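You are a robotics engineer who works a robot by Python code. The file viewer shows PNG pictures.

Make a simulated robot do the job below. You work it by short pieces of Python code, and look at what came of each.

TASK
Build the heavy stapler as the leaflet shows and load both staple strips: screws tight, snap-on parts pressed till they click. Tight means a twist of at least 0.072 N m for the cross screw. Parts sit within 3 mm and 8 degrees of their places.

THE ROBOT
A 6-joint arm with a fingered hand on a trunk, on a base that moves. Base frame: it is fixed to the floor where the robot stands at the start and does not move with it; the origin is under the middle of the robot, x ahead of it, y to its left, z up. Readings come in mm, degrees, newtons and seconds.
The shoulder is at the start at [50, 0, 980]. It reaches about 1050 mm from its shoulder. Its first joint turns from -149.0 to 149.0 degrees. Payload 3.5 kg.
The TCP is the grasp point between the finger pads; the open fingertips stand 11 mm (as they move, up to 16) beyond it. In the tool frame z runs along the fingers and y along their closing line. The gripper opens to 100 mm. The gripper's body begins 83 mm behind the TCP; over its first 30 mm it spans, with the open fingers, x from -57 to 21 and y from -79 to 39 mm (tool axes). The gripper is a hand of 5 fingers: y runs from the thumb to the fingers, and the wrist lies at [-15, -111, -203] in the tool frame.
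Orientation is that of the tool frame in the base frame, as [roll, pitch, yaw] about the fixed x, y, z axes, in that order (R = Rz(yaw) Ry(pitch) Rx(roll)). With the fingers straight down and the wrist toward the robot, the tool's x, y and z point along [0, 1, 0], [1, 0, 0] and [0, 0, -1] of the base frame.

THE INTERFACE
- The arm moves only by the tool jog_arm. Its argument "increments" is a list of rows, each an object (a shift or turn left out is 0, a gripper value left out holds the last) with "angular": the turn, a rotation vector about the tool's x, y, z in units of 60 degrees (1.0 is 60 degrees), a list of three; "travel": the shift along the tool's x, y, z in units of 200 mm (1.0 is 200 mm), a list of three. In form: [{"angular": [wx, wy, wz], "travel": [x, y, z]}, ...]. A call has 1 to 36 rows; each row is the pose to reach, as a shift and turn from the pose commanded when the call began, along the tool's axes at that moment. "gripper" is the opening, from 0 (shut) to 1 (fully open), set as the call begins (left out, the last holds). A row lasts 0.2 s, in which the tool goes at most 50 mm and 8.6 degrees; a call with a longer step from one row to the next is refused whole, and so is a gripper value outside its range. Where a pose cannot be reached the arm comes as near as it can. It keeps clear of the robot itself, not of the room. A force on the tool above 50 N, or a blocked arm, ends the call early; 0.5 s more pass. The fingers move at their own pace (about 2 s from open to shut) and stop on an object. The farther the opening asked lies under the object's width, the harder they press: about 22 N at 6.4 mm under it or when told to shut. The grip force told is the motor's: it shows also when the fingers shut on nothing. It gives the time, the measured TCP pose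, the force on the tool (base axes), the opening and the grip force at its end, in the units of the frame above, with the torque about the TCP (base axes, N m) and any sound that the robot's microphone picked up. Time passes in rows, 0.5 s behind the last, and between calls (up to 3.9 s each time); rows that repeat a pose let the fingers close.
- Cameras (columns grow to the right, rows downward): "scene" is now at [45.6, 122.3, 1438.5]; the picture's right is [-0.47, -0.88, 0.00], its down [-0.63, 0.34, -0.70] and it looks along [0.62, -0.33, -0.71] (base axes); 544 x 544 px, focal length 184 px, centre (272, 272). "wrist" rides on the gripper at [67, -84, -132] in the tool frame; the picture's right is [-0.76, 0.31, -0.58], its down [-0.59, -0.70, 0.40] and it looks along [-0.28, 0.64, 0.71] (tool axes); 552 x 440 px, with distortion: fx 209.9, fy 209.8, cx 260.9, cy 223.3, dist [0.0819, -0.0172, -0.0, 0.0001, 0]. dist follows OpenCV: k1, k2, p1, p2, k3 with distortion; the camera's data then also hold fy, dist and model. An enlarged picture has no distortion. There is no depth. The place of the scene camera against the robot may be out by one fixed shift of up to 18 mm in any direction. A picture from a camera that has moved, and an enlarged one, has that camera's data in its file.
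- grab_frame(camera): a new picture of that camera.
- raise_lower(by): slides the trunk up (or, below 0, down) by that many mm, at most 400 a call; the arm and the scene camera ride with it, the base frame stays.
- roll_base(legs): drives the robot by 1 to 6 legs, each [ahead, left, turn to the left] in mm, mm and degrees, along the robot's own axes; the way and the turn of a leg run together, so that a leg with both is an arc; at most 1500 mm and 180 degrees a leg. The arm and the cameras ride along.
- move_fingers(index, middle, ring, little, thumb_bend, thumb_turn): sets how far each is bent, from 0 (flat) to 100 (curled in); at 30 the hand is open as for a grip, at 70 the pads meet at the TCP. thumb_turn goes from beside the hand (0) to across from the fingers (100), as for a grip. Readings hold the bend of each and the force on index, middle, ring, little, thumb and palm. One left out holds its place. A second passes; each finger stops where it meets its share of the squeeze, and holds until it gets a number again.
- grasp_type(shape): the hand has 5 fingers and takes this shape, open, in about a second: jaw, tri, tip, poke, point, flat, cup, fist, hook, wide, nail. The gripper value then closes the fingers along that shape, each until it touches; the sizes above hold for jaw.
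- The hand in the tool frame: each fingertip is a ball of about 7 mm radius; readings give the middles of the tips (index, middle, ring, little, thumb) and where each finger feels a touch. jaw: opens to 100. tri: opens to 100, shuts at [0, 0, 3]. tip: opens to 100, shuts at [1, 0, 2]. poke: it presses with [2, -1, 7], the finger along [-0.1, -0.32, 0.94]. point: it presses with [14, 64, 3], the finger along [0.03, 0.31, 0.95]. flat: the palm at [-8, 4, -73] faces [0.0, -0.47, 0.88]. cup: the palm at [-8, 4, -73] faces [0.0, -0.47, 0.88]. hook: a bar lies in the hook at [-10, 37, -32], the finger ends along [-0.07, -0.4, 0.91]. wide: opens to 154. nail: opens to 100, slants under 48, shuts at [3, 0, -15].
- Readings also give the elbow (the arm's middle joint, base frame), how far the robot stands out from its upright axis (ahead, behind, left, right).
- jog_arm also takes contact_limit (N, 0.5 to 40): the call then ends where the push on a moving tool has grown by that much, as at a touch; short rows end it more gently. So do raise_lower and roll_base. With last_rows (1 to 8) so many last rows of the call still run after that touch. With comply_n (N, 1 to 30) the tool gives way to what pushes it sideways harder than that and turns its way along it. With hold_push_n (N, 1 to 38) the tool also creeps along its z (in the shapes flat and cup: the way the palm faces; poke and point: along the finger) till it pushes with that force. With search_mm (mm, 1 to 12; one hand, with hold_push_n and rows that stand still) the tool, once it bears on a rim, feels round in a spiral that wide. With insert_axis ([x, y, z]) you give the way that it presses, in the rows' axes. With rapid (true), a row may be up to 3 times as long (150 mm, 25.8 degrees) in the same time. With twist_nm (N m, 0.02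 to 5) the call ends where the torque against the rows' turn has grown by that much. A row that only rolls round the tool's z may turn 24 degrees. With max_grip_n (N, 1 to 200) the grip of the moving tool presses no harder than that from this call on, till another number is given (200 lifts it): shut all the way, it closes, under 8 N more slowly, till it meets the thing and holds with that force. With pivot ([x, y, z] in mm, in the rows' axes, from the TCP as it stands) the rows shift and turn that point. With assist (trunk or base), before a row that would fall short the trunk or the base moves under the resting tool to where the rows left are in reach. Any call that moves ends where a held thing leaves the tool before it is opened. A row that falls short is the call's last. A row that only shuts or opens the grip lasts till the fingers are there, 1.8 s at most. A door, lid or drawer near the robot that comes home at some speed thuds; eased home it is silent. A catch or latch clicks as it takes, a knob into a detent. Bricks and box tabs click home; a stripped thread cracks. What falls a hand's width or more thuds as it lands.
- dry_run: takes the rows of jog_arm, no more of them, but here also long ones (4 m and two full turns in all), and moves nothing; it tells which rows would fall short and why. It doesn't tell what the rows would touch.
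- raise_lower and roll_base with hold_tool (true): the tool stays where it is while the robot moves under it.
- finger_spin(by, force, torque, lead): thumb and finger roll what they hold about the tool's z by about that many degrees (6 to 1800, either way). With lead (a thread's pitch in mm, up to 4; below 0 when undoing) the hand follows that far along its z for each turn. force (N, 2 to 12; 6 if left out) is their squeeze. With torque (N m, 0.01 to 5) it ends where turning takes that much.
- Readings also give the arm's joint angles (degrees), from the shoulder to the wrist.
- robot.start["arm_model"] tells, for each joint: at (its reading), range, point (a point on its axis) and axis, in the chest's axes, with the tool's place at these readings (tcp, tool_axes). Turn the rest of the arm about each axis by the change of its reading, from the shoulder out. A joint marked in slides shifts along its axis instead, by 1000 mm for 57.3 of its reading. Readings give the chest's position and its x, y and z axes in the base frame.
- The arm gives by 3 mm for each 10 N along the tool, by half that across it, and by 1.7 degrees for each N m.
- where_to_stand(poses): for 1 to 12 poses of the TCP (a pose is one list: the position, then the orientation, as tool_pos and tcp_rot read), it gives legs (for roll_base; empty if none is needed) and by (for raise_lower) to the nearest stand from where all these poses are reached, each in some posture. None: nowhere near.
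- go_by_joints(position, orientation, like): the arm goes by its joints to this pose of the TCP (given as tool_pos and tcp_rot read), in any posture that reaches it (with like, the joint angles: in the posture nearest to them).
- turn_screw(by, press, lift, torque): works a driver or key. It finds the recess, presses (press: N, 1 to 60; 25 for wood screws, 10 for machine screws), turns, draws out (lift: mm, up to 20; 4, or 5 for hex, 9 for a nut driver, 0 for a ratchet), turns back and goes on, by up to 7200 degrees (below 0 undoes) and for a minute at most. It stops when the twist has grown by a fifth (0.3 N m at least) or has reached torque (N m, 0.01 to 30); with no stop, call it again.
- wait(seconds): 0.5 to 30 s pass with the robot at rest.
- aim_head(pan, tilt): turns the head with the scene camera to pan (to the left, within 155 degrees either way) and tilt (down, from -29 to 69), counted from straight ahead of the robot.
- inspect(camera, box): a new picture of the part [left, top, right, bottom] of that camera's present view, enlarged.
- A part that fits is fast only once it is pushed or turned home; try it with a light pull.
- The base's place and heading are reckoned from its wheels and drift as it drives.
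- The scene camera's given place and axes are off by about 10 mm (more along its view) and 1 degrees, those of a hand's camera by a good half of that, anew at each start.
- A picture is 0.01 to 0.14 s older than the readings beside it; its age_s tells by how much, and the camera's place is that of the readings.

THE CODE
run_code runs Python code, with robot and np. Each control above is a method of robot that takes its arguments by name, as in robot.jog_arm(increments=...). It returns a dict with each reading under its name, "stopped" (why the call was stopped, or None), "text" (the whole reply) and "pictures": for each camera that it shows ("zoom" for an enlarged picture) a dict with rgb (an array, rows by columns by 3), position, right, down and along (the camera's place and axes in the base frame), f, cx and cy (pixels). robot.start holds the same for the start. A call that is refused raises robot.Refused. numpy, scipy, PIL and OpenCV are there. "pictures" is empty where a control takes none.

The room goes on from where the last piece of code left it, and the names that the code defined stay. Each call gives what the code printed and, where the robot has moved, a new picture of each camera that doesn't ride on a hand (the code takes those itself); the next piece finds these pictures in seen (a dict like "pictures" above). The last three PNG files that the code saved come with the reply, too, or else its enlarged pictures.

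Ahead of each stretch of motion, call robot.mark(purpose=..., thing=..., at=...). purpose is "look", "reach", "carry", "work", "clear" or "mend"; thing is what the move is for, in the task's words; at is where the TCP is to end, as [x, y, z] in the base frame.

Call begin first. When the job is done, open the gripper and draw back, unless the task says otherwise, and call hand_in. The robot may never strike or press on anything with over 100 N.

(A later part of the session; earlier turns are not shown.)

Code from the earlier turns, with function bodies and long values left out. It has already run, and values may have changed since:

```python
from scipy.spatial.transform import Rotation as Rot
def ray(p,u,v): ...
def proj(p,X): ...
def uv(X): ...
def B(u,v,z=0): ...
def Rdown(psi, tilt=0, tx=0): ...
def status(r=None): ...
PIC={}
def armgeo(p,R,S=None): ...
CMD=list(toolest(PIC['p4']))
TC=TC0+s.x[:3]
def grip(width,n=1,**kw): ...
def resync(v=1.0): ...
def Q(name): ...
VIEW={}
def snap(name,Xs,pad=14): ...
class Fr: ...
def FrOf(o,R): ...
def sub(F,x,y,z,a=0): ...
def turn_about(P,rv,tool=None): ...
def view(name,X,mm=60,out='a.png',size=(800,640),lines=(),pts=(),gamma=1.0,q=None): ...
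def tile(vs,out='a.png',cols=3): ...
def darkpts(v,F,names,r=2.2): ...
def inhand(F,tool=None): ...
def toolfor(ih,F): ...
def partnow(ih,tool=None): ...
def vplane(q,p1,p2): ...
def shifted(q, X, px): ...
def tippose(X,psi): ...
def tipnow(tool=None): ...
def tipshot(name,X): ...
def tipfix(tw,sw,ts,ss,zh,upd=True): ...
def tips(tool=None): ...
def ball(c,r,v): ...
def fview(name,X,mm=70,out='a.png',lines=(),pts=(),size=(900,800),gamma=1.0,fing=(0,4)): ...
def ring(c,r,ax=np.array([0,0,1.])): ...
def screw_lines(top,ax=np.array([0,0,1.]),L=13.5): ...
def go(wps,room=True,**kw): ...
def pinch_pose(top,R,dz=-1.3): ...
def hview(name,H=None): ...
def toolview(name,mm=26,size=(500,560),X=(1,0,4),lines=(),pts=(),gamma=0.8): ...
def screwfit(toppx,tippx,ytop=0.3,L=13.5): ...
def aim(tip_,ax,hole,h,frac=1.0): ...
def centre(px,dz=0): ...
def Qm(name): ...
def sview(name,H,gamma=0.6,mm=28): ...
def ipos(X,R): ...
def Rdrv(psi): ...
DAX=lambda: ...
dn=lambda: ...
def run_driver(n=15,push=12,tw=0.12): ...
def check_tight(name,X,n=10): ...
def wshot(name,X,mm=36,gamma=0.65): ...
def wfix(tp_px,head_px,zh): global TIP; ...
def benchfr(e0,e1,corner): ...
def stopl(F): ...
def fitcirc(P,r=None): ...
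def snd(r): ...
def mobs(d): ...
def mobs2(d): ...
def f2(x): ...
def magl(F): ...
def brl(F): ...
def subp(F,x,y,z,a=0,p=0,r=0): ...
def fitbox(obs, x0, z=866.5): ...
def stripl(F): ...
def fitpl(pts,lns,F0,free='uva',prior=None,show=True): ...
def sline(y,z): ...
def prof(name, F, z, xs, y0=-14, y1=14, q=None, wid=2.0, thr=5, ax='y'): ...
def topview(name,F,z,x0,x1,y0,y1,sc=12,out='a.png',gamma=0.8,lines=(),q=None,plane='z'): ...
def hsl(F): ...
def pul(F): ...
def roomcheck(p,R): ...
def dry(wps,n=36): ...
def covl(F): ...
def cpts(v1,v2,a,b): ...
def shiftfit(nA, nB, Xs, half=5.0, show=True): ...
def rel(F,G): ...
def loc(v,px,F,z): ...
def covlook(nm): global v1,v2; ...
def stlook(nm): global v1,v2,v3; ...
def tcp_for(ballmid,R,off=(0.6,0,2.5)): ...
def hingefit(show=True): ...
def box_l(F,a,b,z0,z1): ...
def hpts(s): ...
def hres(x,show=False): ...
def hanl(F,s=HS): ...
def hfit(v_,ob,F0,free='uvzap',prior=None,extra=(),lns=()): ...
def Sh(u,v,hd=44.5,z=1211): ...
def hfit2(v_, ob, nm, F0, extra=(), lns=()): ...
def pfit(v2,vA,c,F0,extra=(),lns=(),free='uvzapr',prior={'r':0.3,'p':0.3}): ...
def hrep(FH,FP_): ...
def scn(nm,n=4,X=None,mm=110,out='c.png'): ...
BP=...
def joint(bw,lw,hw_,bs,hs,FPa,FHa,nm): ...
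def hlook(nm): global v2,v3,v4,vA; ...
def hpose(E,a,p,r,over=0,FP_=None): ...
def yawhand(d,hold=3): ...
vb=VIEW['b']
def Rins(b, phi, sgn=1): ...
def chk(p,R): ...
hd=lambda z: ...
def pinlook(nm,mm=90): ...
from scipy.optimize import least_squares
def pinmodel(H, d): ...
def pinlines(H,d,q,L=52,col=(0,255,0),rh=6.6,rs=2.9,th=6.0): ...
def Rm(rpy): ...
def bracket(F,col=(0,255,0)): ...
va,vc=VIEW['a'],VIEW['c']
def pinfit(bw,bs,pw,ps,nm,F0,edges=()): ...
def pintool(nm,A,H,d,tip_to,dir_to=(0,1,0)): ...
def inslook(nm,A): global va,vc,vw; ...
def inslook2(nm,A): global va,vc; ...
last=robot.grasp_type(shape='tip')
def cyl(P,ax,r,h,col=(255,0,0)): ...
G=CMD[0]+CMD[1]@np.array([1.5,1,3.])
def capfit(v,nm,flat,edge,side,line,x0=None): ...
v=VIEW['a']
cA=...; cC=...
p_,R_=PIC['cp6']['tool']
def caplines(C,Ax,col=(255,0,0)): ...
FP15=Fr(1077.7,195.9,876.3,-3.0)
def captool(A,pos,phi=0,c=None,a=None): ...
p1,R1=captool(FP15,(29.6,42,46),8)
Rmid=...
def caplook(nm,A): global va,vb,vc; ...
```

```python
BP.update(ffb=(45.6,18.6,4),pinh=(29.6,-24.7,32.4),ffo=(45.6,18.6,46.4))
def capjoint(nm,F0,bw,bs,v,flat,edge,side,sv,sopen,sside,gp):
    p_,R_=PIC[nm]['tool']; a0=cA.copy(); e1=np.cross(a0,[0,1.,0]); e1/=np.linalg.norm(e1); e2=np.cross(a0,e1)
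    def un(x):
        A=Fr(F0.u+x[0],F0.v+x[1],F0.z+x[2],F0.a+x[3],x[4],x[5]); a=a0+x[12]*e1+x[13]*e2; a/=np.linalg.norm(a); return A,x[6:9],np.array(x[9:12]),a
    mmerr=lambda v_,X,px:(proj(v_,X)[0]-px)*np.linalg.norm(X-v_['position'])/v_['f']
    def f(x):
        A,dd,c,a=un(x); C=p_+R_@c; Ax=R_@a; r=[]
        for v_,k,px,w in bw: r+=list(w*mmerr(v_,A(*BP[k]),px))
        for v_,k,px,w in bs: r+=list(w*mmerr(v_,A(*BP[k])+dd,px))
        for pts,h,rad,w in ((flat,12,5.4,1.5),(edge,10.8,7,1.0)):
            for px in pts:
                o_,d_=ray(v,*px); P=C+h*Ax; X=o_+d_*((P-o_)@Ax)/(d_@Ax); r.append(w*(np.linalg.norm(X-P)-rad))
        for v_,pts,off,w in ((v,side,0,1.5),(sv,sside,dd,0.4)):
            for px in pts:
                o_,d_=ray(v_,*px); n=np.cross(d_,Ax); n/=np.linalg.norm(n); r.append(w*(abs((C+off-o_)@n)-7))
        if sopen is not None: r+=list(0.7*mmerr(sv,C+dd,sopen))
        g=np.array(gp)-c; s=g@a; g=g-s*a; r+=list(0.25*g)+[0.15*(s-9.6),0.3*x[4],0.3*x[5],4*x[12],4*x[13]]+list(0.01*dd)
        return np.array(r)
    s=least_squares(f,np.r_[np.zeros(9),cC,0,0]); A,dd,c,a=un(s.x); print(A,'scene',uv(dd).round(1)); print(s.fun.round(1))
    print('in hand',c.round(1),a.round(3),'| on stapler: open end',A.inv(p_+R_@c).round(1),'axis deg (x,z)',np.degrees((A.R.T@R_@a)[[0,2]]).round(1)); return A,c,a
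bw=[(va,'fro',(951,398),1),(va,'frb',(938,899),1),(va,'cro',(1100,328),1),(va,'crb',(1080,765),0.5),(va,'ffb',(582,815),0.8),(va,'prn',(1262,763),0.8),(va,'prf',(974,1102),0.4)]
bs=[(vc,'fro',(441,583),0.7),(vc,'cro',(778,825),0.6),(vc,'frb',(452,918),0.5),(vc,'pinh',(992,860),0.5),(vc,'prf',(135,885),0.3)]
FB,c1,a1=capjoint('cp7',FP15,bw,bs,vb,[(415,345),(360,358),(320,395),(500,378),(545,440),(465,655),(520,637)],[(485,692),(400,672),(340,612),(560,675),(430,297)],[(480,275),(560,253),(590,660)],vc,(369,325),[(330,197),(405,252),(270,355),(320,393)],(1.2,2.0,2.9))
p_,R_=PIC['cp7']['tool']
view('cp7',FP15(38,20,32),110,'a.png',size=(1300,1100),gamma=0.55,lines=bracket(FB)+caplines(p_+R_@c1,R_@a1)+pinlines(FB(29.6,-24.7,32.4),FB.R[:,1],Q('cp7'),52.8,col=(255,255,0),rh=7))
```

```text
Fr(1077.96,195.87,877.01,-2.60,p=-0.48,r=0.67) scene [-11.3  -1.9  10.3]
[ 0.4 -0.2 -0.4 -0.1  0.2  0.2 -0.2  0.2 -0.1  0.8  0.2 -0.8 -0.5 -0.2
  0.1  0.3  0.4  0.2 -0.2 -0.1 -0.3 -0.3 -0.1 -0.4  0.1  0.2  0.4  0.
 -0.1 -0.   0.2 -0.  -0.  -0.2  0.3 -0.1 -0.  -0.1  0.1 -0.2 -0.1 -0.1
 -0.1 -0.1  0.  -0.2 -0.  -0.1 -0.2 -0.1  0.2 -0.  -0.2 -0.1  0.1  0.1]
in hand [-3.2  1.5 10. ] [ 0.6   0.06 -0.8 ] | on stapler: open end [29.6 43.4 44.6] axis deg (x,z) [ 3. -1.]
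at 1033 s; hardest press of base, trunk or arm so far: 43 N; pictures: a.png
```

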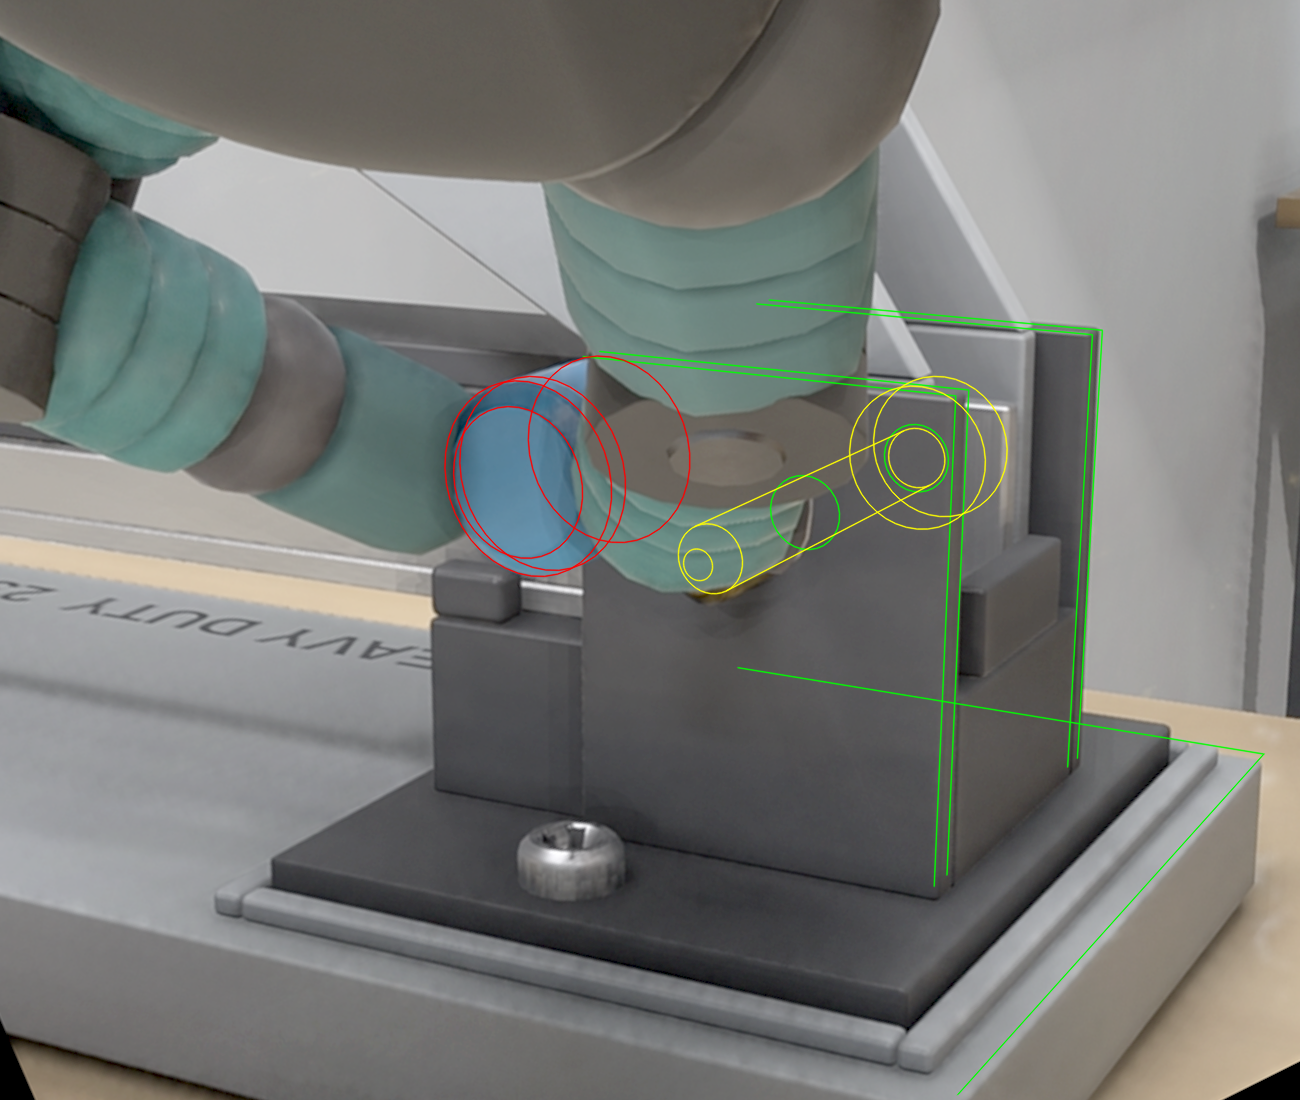

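```python
cC,cA=c1.copy(),a1.copy(); cA=cA+np.array([0,-0.015,0]); cA/=np.linalg.norm(cA)
p1,R1=captool(FB,(29.6,31.5,31.8),8); off=CMD[0]-PIC['cp7']['tool'][0]; print(off)
robot.mark(purpose='work',thing='blue pin cap',at=[float(x) for x in captool(FB,(29.6,19,31.8),8)[0]])
go([(p1+off+4*FB.R[:,1]+np.array([0,0,2.]),R1),(p1+off,R1)],step=6,blend=3,hold=2,upd=False); print(last['fingertips'],last.get('touch'))
caplook('cp8',FP15)
```

```text
[0. 0. 0.]
t 1034.6 uv [1108.34  235.39  913.3 ] psi 0.1 zaxis [ -4.5 -45.2 -34.9] F [-0.25  0.32  0.5 ] T [-8. -6.  0.] w 9.1 gf 6.6 ff [6.1, 0.1, 0.1, 0.0, 6.2, 0.1] J [-19.0, 79.1, 0.0, 16.8, -50.8, -102.2, 41.0] stop None {}
   cmd [1107.63  235.5   913.23] meas-cmd [0.52 0.32 0.33] [-0.1   0.09  0.15]
[[1.3, 13.0, 3.6], [-7.9, -14.8, -49.2], [-23.1, -19.0, -55.2], [-32.2, -17.3, -62.8], [3.8, -11.1, 2.6]] [[0.6, 7.7, 3.1], None, None, None, [1.8, -5.7, 2.6]]
at 1035 s; hardest press of base, trunk or arm so far: 43 N; pictures: scene, a.png, b.png, c.png
```

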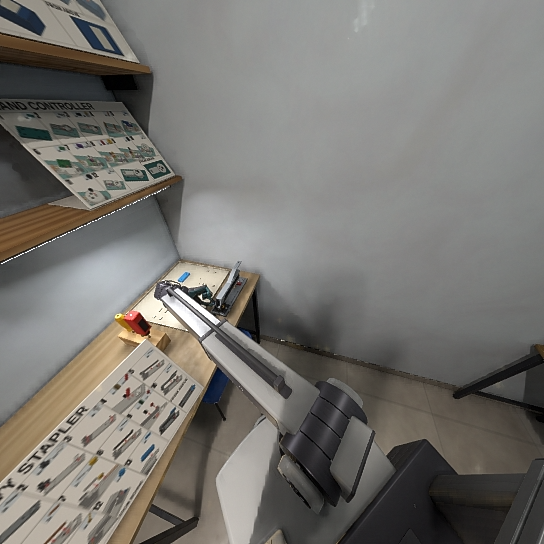

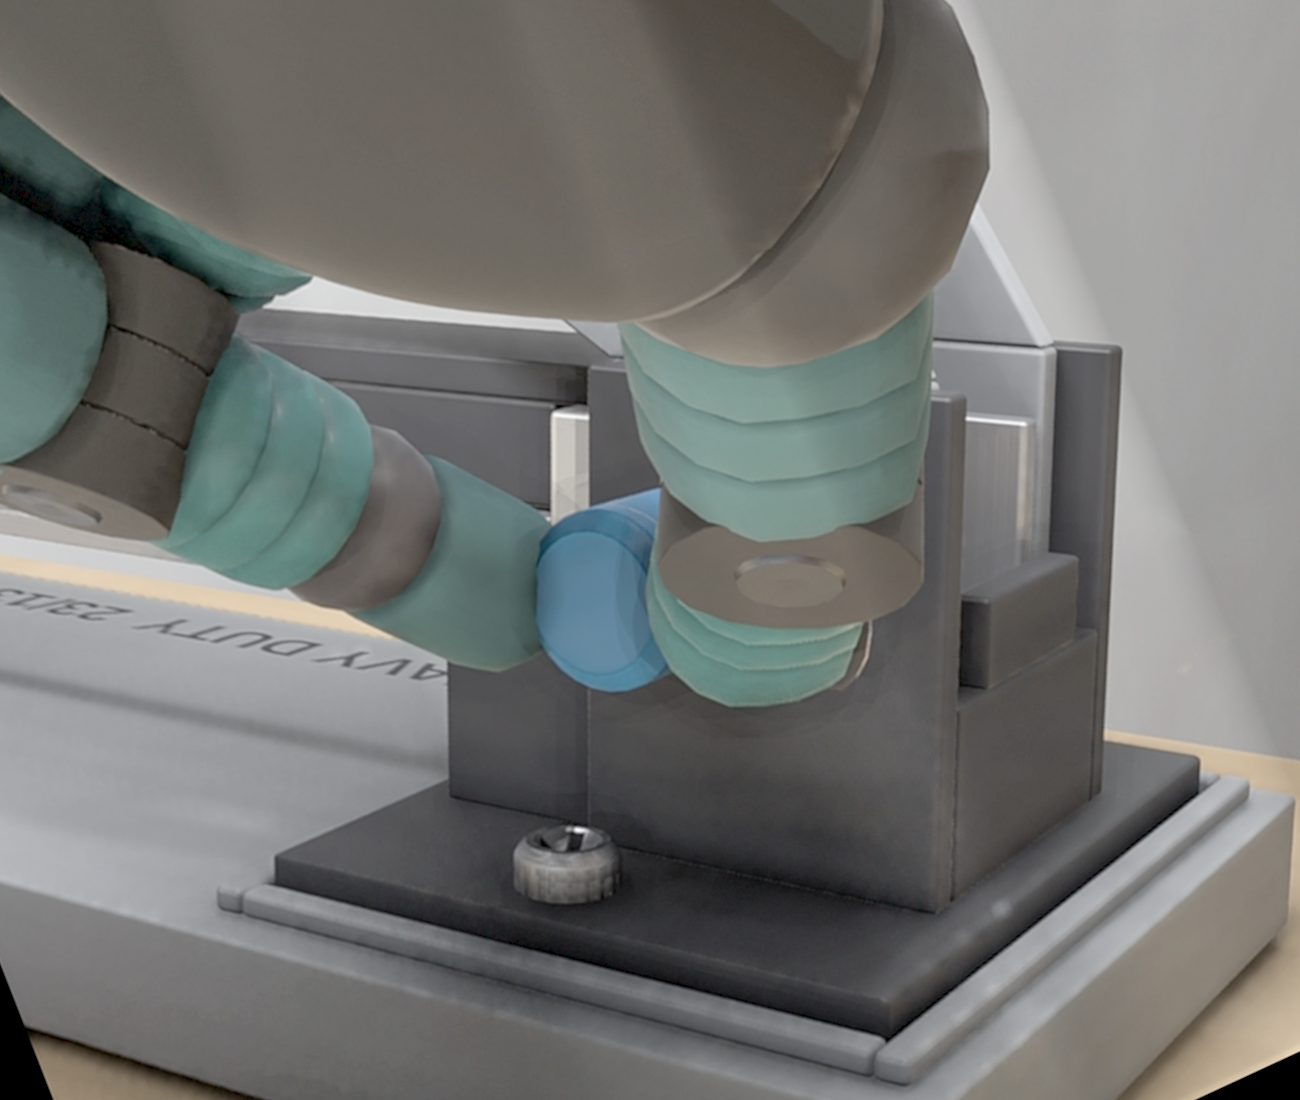

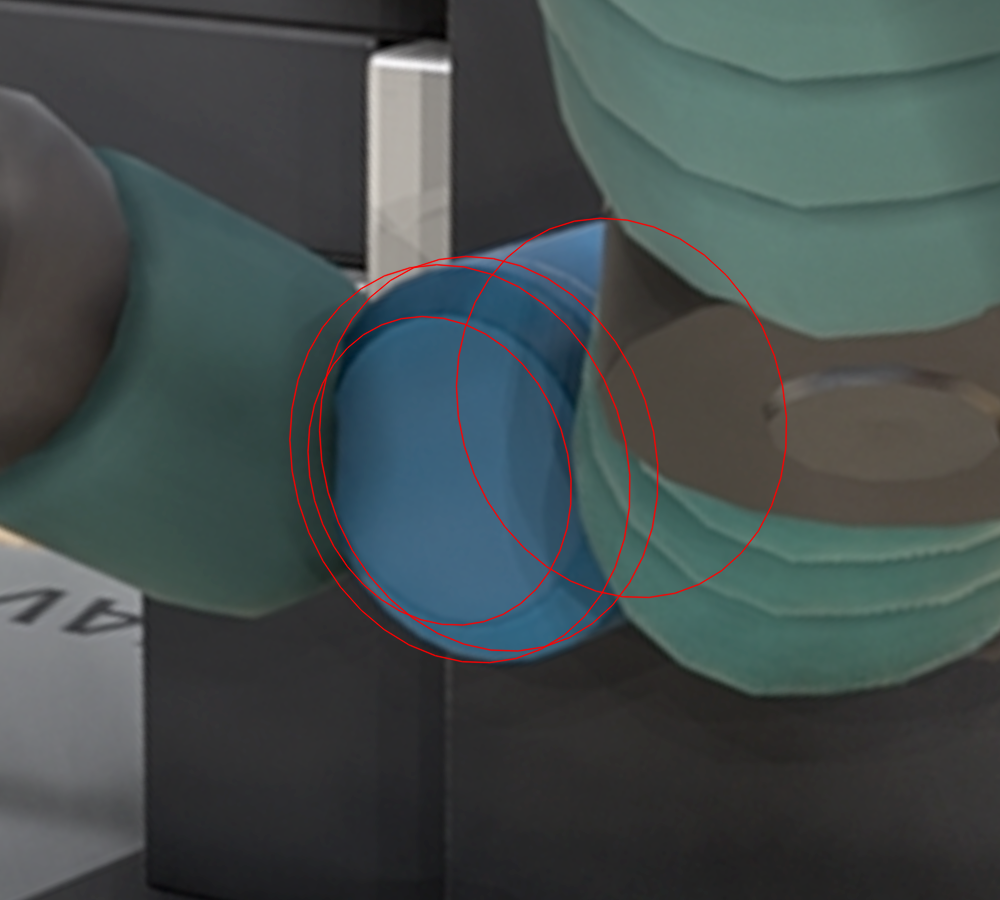

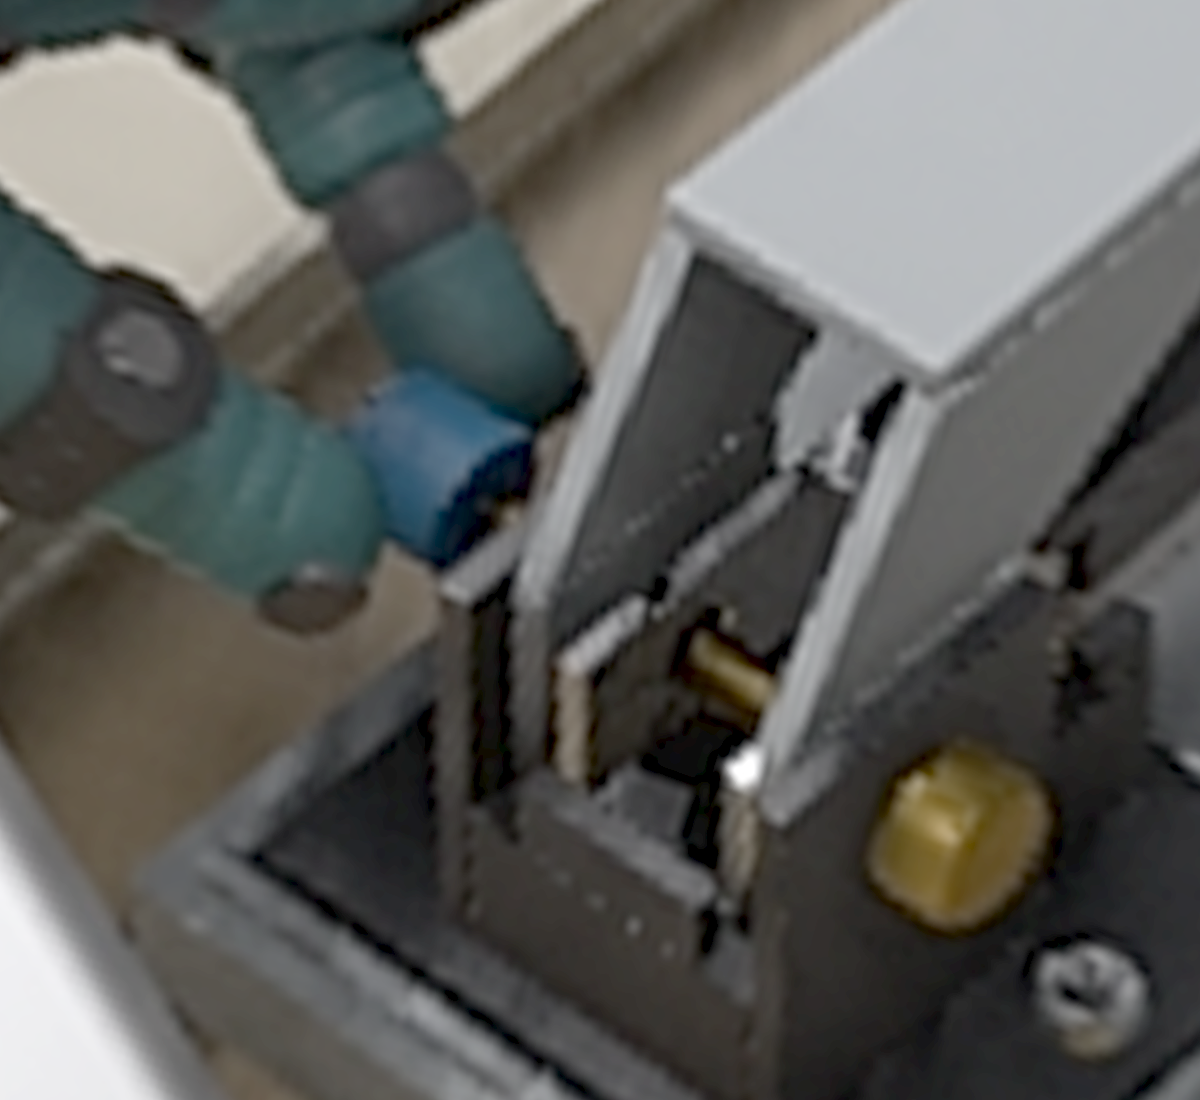

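```python
BP.update(frb=(11.9,18.6,3.3),ffb=(45.6,18.6,3.3),crb=(11.9,-18.6,3.3))
bw=[(va,'fro',(953,398),1),(va,'frb',(937,913),1),(va,'cro',(1123,347),1),(va,'crb',(1101,792),0.5),(va,'ffb',(588,822),0.8),(va,'ffo',(589,366),1),(va,'prn',(1295,798),0.4)]
bs=[(vc,'fro',(441,583),0.7),(vc,'cro',(778,825),0.6),(vc,'frb',(452,918),0.5),(vc,'pinh',(992,860),0.5),(vc,'prf',(135,885),0.3)]
FB,c1,a1=capjoint('cp8',FP15,bw,bs,vb,[(440,316),(385,330),(345,365),(525,345),(570,405),(480,626),(545,607)],[(505,661),(430,645),(370,590),(590,640),(450,267)],[(510,243),(590,223),(615,628)],vc,(486,511),[(435,368),(520,422),(385,530),(435,563)],(1.2,1.0,2.9))
```

```text
Fr(1077.87,195.18,876.70,-3.02,p=-0.68,r=0.20) scene [-11.2  -1.5  10.8]
[-0.1 -0.2 -0.5  0.1  0.1 -0.2 -0.1  0.1  0.1  1.1  0.3 -0.5  0.2 -0.7
  0.1  0.3  0.3  0.2 -0.1  0.2 -0.2 -0.3  0.1 -0.4  0.1  0.2  0.5  0.1
 -0.1  0.1  0.3  0.   0.1 -0.2  0.3 -0.   0.1 -0.   0.1 -0.   0.1 -0.2
 -0.2  0.  -0.4 -0.2 -0.3 -0.2  0.  -0.2  0.1  0.   0.  -0.1  0.1  0.1]
in hand [-3.9  1.6 11.3] [ 0.6   0.04 -0.8 ] | on stapler: open end [29.7 30.7 32. ] axis deg (x,z) [-0.7  0.4]
at 1035 s; hardest press of base, trunk or arm so far: 43 N; pictures: none, as the robot has not moved
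```

```python
cC,cA=c1.copy(),a1.copy(); ey=FP15.R[:,1]
go([(CMD[0]-12.0*ey+np.array([0,0,-0.2]),CMD[1].copy())],step=2.0,hold=1,contact_limit=3.0,upd=False); print(last['fingertips'],last.get('touch'),last.get('heard'))
caplook('cp9',FP15)
```

```text
t 1037.0 uv [1107.05  225.15  912.5 ] psi 0.1 zaxis [ -4.5 -45.2 -34.9] F [ 0.47  2.65 -0.3 ] T [ -4.  22. -20.] w 8.4 gf 8.1 ff [7.9, 0.1, 0.0, 0.0, 10.0, 0.0] J [-18.7, 78.8, 0.0, 16.3, -50.8, -101.8, 41.0] stop stopped in row 9: the force on the tool changed by as much as was asked; the commanded pose now lies on the row's line, as far along as the tool got {}
   cmd [1106.91  224.87  912.36] meas-cmd [0. 0. 0.] [0. 0. 0.]
[[1.3, 13.0, 3.6], [-7.9, -14.8, -49.2], [-23.1, -19.0, -55.2], [-32.2, -17.3, -62.8], [3.8, -11.1, 2.6]] [[1.1, 8.1, 2.7], None, None, None, [0.9, -6.9, 4.1]] None
at 1037 s; hardest press of base, trunk or arm so far: 43 N; pictures: scene, a.png, b.png, c.png
```

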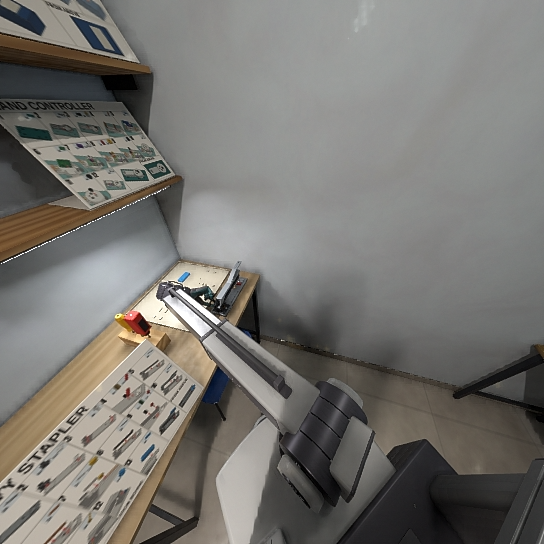

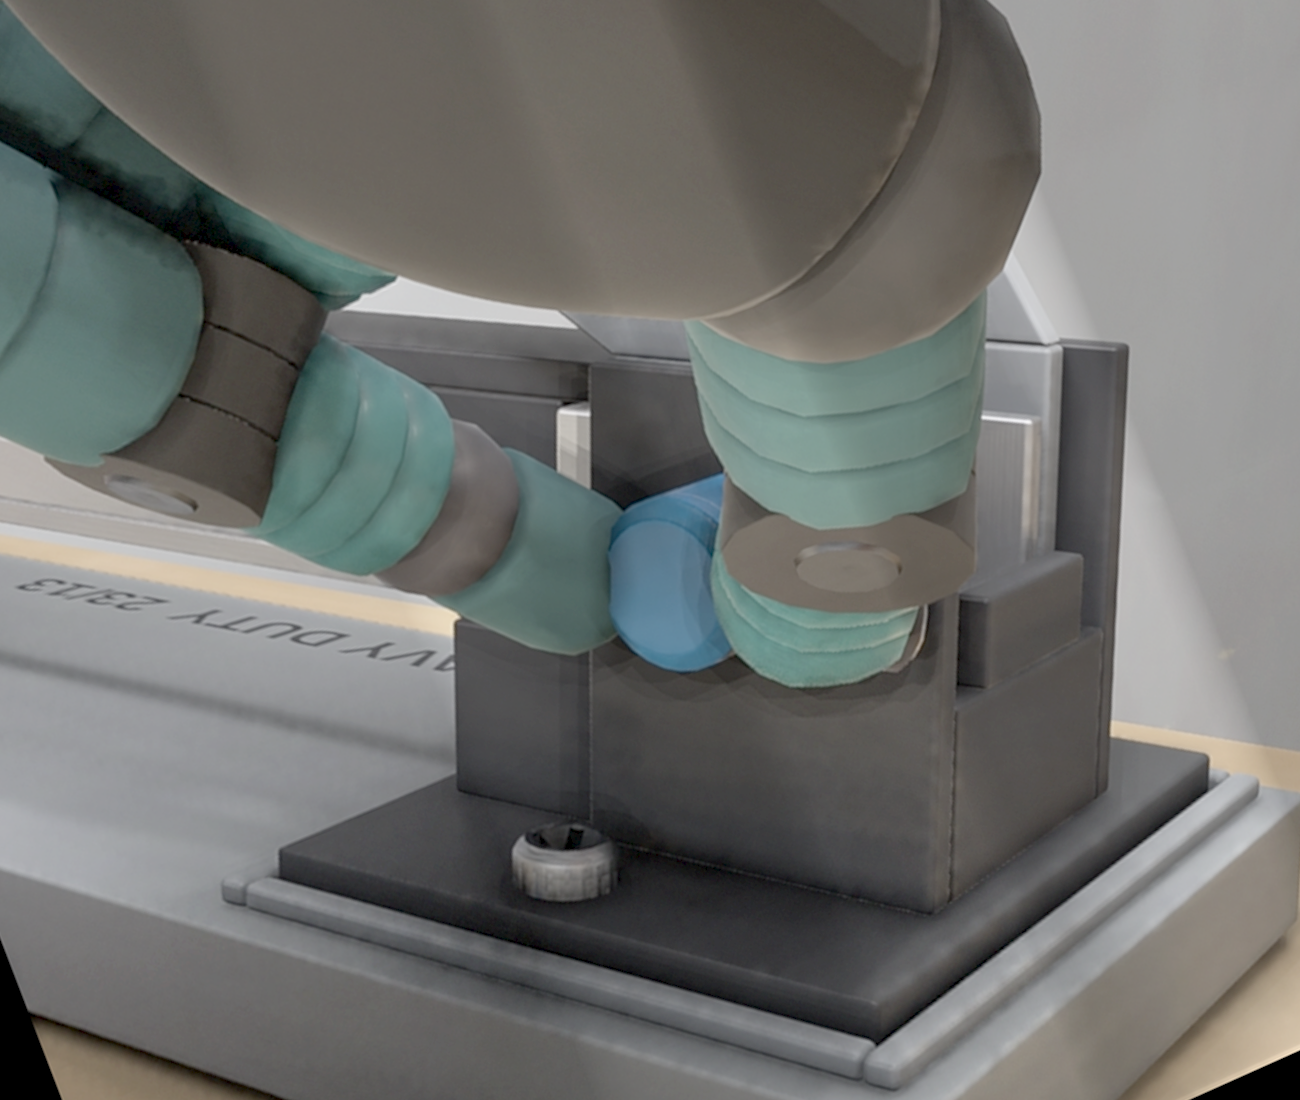

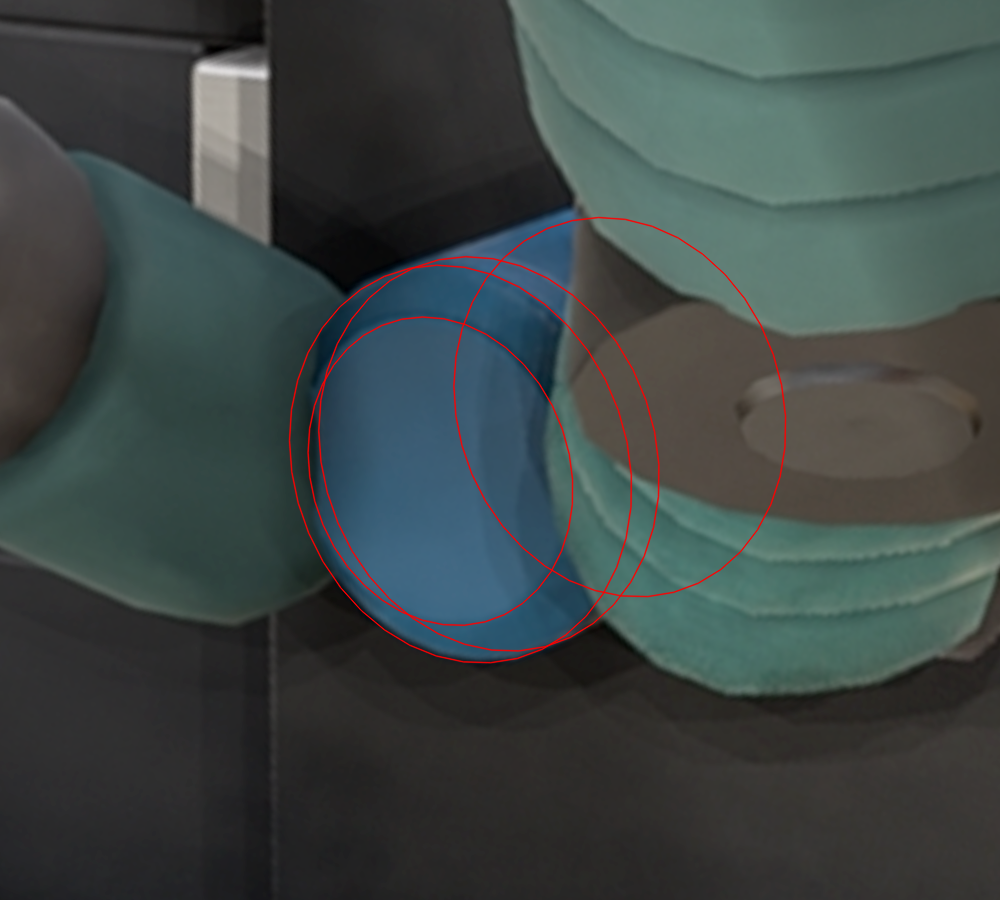

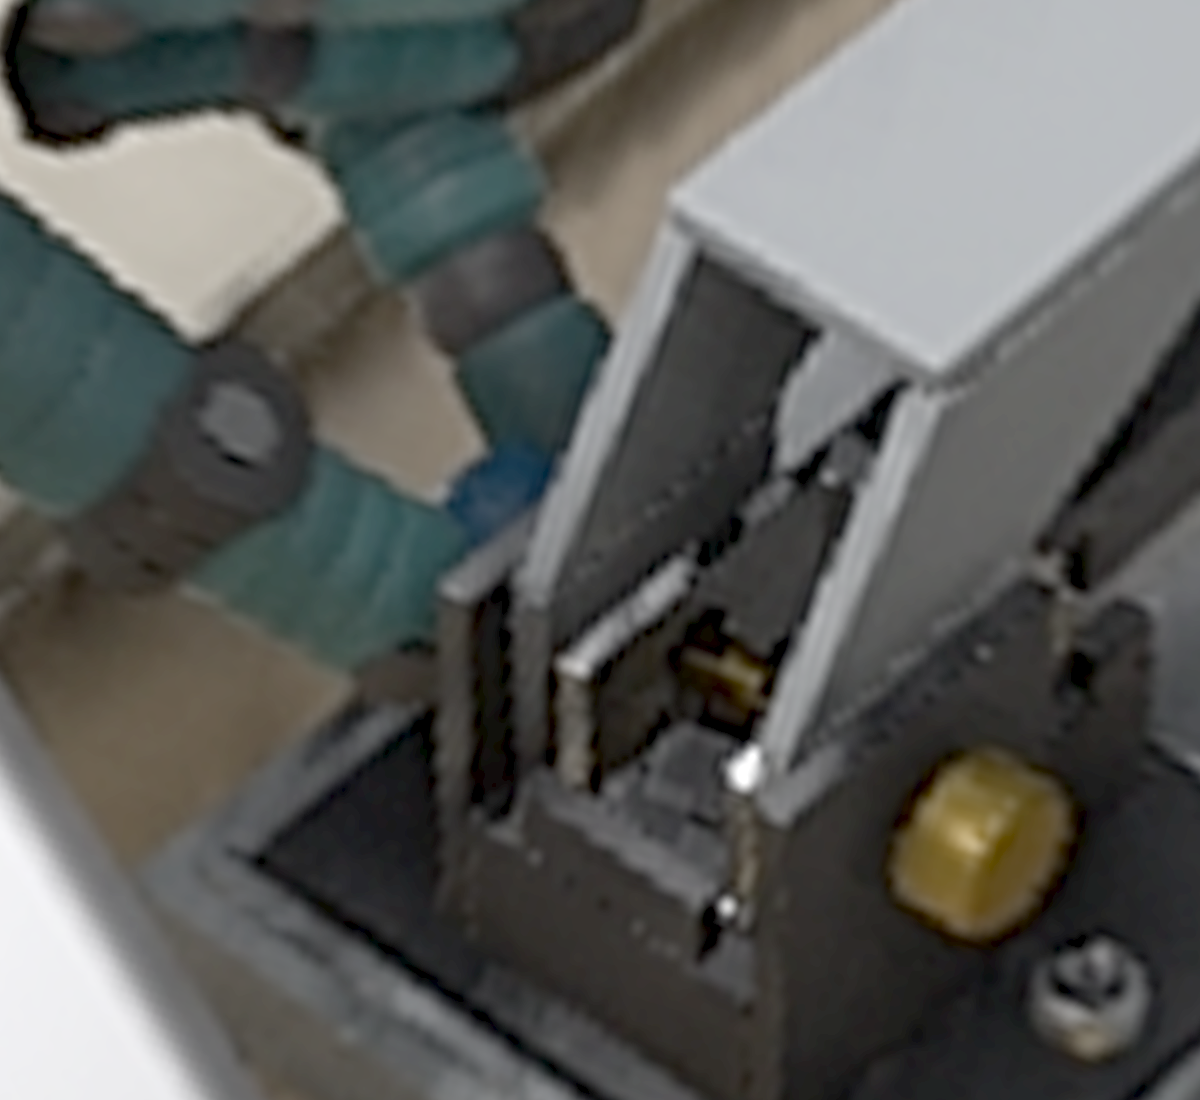

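```python
robot.mark(purpose='clear',thing='blue pin cap',at=[float(x) for x in CMD[0]+B(0,25,60)])
grip(30,n=2); status(); print(last['fingertips'],last.get('touch'),last.get('heard'))
caplook('cp10',FP15)
```

```text
t 1038.8 uv [1106.84  224.61  912.4 ] psi 0.1 zaxis [ -4.5 -45.2 -34.9] F [ 0.43 -0.55 -0.3 ] T [-10. -20.  20.] w 28.1 gf 0.1 ff [0.0, 0.0, 0.1, 0.0, 0.0, 0.0] J [-18.7, 78.8, 0.0, 16.3, -50.9, -101.8, 40.9] stop None {}
[[0.0, 22.5, 3.7], [-9.0, -11.4, -31.4], [-23.6, -16.6, -40.5], [-32.7, -16.3, -48.6], [0.0, -23.3, 3.4]] None None
at 1039 s; hardest press of base, trunk or arm so far: 43 N; pictures: scene, a.png, b.png, c.png
```

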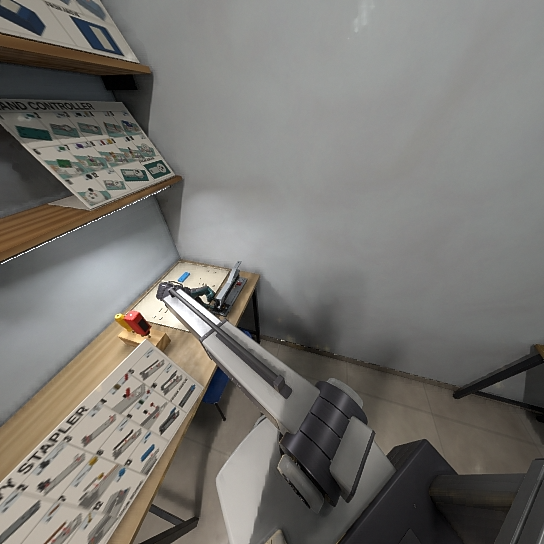

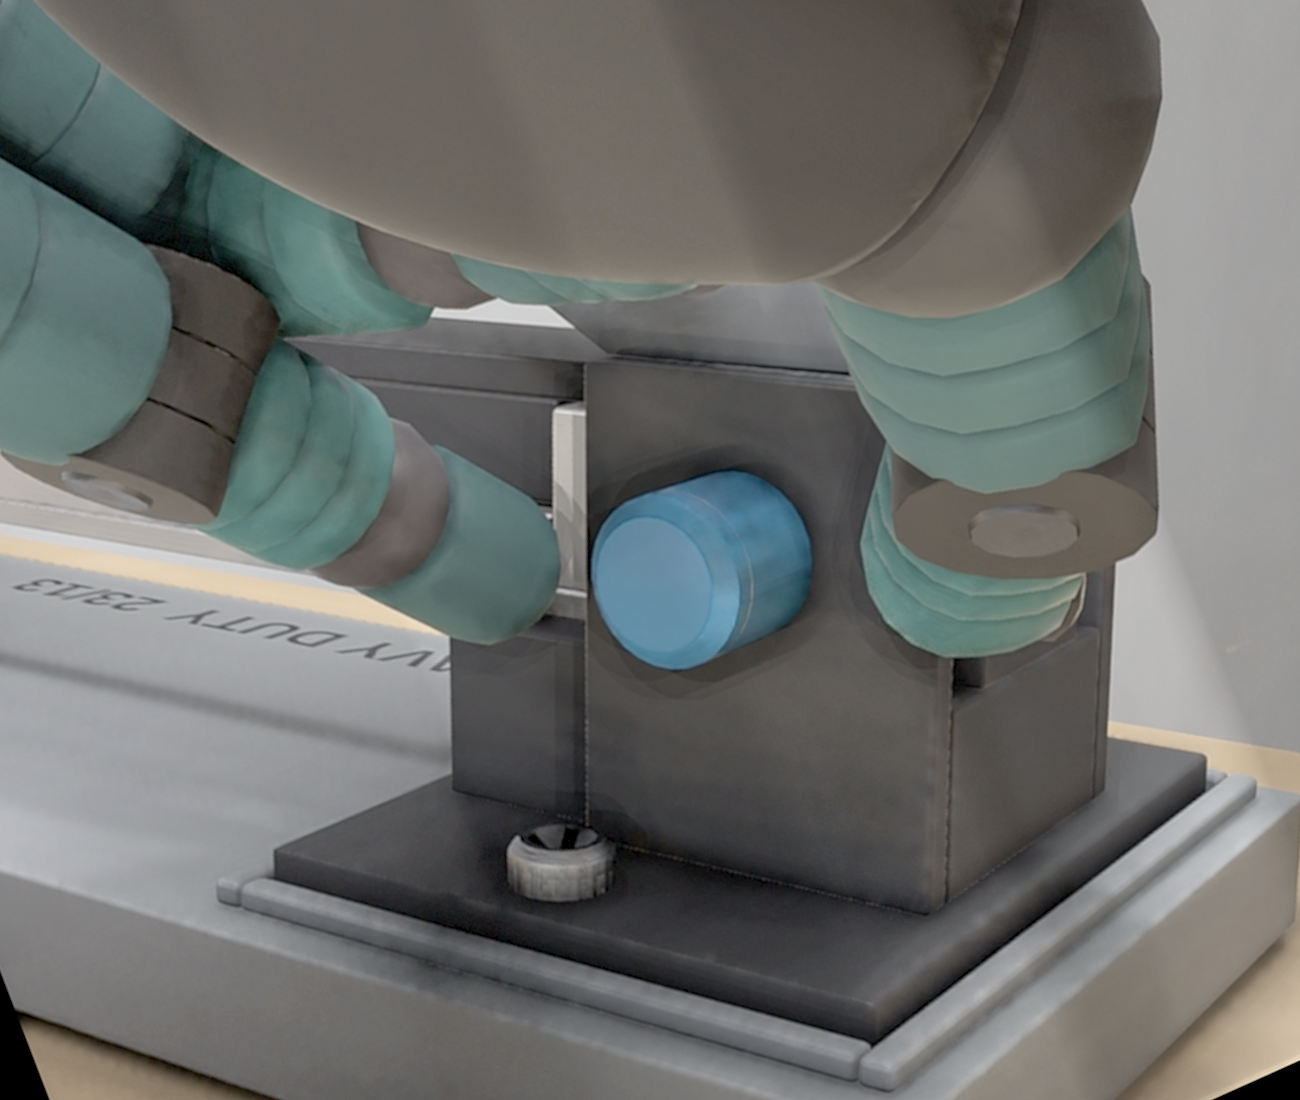

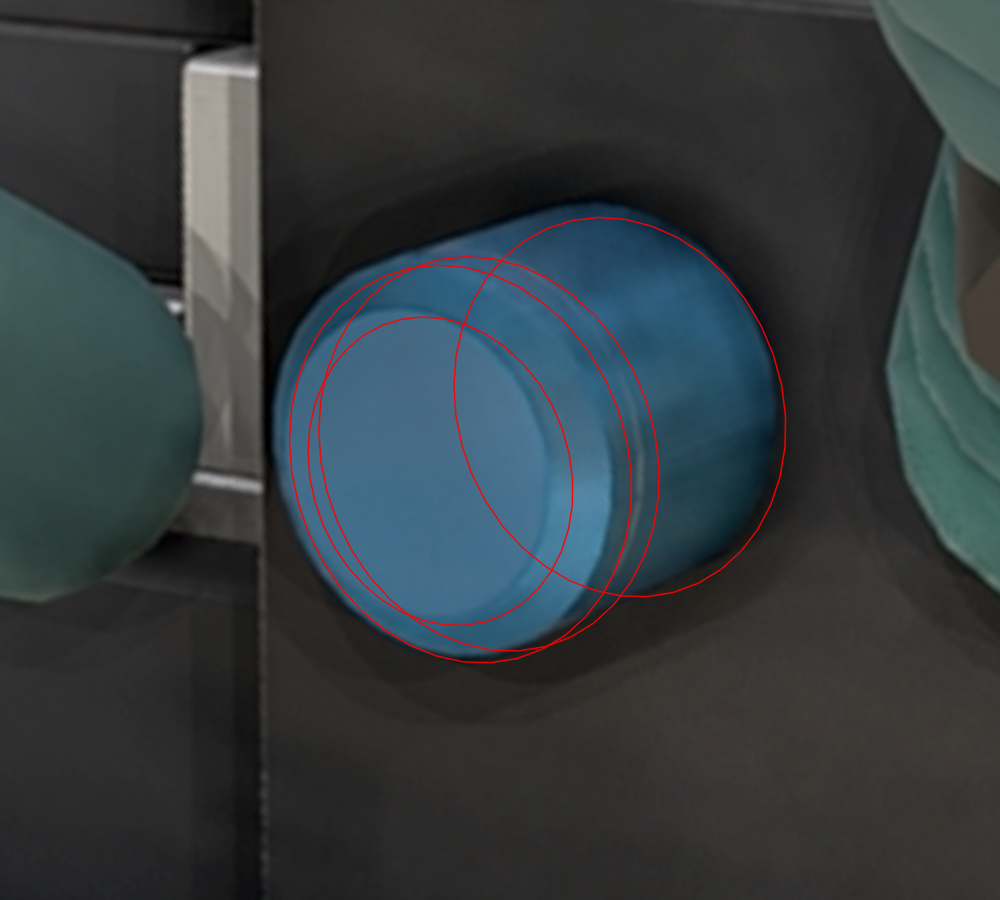

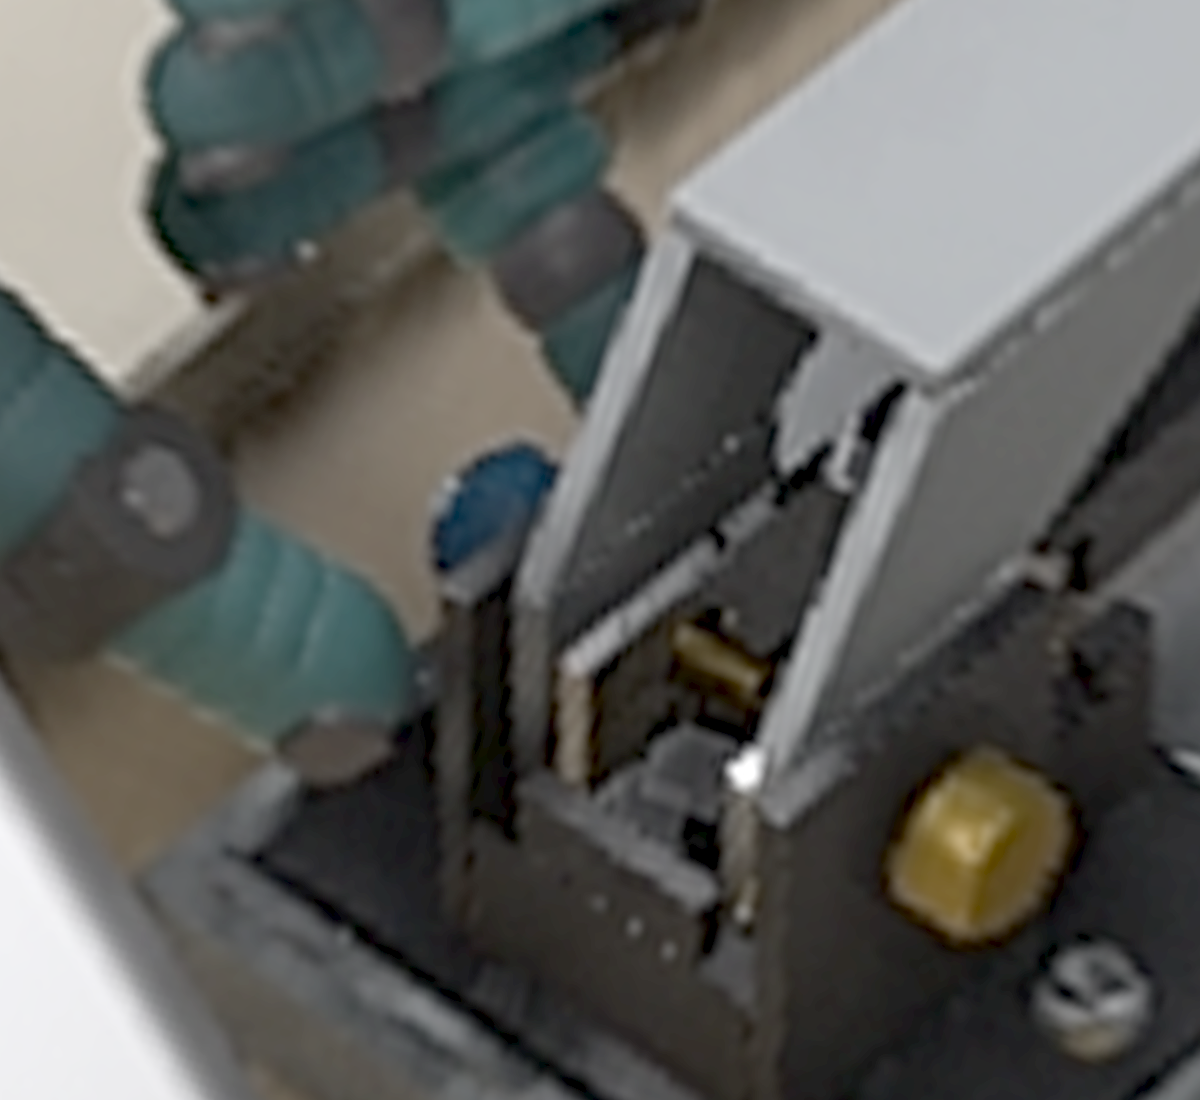

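```python
p0,R0=CMD[0].copy(),CMD[1].copy()
Rq=Rdown(FP15.a+90-4.8,0); pq=tcp_for(FP15(29.6,2.6,31.8),Rq,(3.0,0,2.5)); print(armgeo(pq,Rq))
def slerp(Ra,Rb,t): return (Rot.from_matrix(Ra)*Rot.from_rotvec(t*(Rot.from_matrix(Ra).inv()*Rot.from_matrix(Rb)).as_rotvec())).as_matrix()
robot.mark(purpose='reach',thing='blue pin cap',at=[float(x) for x in pq])
go([(p0+14*ey+np.array([0,0,14.]),R0),(p0+24*ey+np.array([0,0,72.]),slerp(R0,Rq,0.4)),(pq+np.array([0,0,78.]),Rq)],step=25,blend=20,quiet=True)
last=robot.grasp_type(shape='jaw'); resync(); print(last['fingertips'])
go([(pq+np.array([0,0,25.]),Rq)],step=14,gripper=0.78,max_grip_n=200,hold=1); print(last['fingertips'])
def sqlook(nm):
    global va,vc
    snap(nm,[FP15(a,b,c) for a in (0,60) for b in (-55,55) for c in (0,78)],pad=4)
    va=fview(nm,FP15(29.6,0,42),115,'a.png',size=(1300,1100),gamma=0.55,lines=bracket(FP15),fing=(0,1,4))
    scn(nm+'s',X=FP15(29.6,0,40),mm=125,n=6,out=None)
    vc=view(nm+'s',FP15(26,5,42),120,'c.png',size=(1200,1100),gamma=0.55)
sqlook('sq1')
```

```text
{'W': array([1110.16,   84.53, 1113.6 ]), 'L': 584, 'elev': -10, 'bend': 55}
[[6.0, 55.1, 0.1], [-11.2, 50.3, 4.9], [-28.2, 51.5, 0.9], [-43.0, 46.4, -16.3], [-0.4, -57.5, 3.1]]
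t 1045.3 uv [1109.47  196.13  935.9 ] psi 81.9 zaxis [  0.    0.  -57.3] F [-0.82 -0.25 -0.2 ] T [-14.   2. -10.] w 78.6 gf 0.0 ff [0.0, 0.0, 0.0, 0.1, 0.0, 0.0] J [3.2, 82.9, 0.0, 5.7, 28.2, -56.6, -51.0] stop None {}
   cmd [1109.93  196.5   936.18] meas-cmd [-0.73 -0.07  0.97] [ 0.06  0.03 -0.32]
[[6.3, 46.4, 3.0], [-11.3, 45.6, 4.0], [-26.8, 47.4, 0.3], [-43.0, 46.4, -16.3], [0.0, -47.0, 2.7]]
at 1045 s; hardest press of base, trunk or arm so far: 43 N; pictures: scene, a.png, c.png
```

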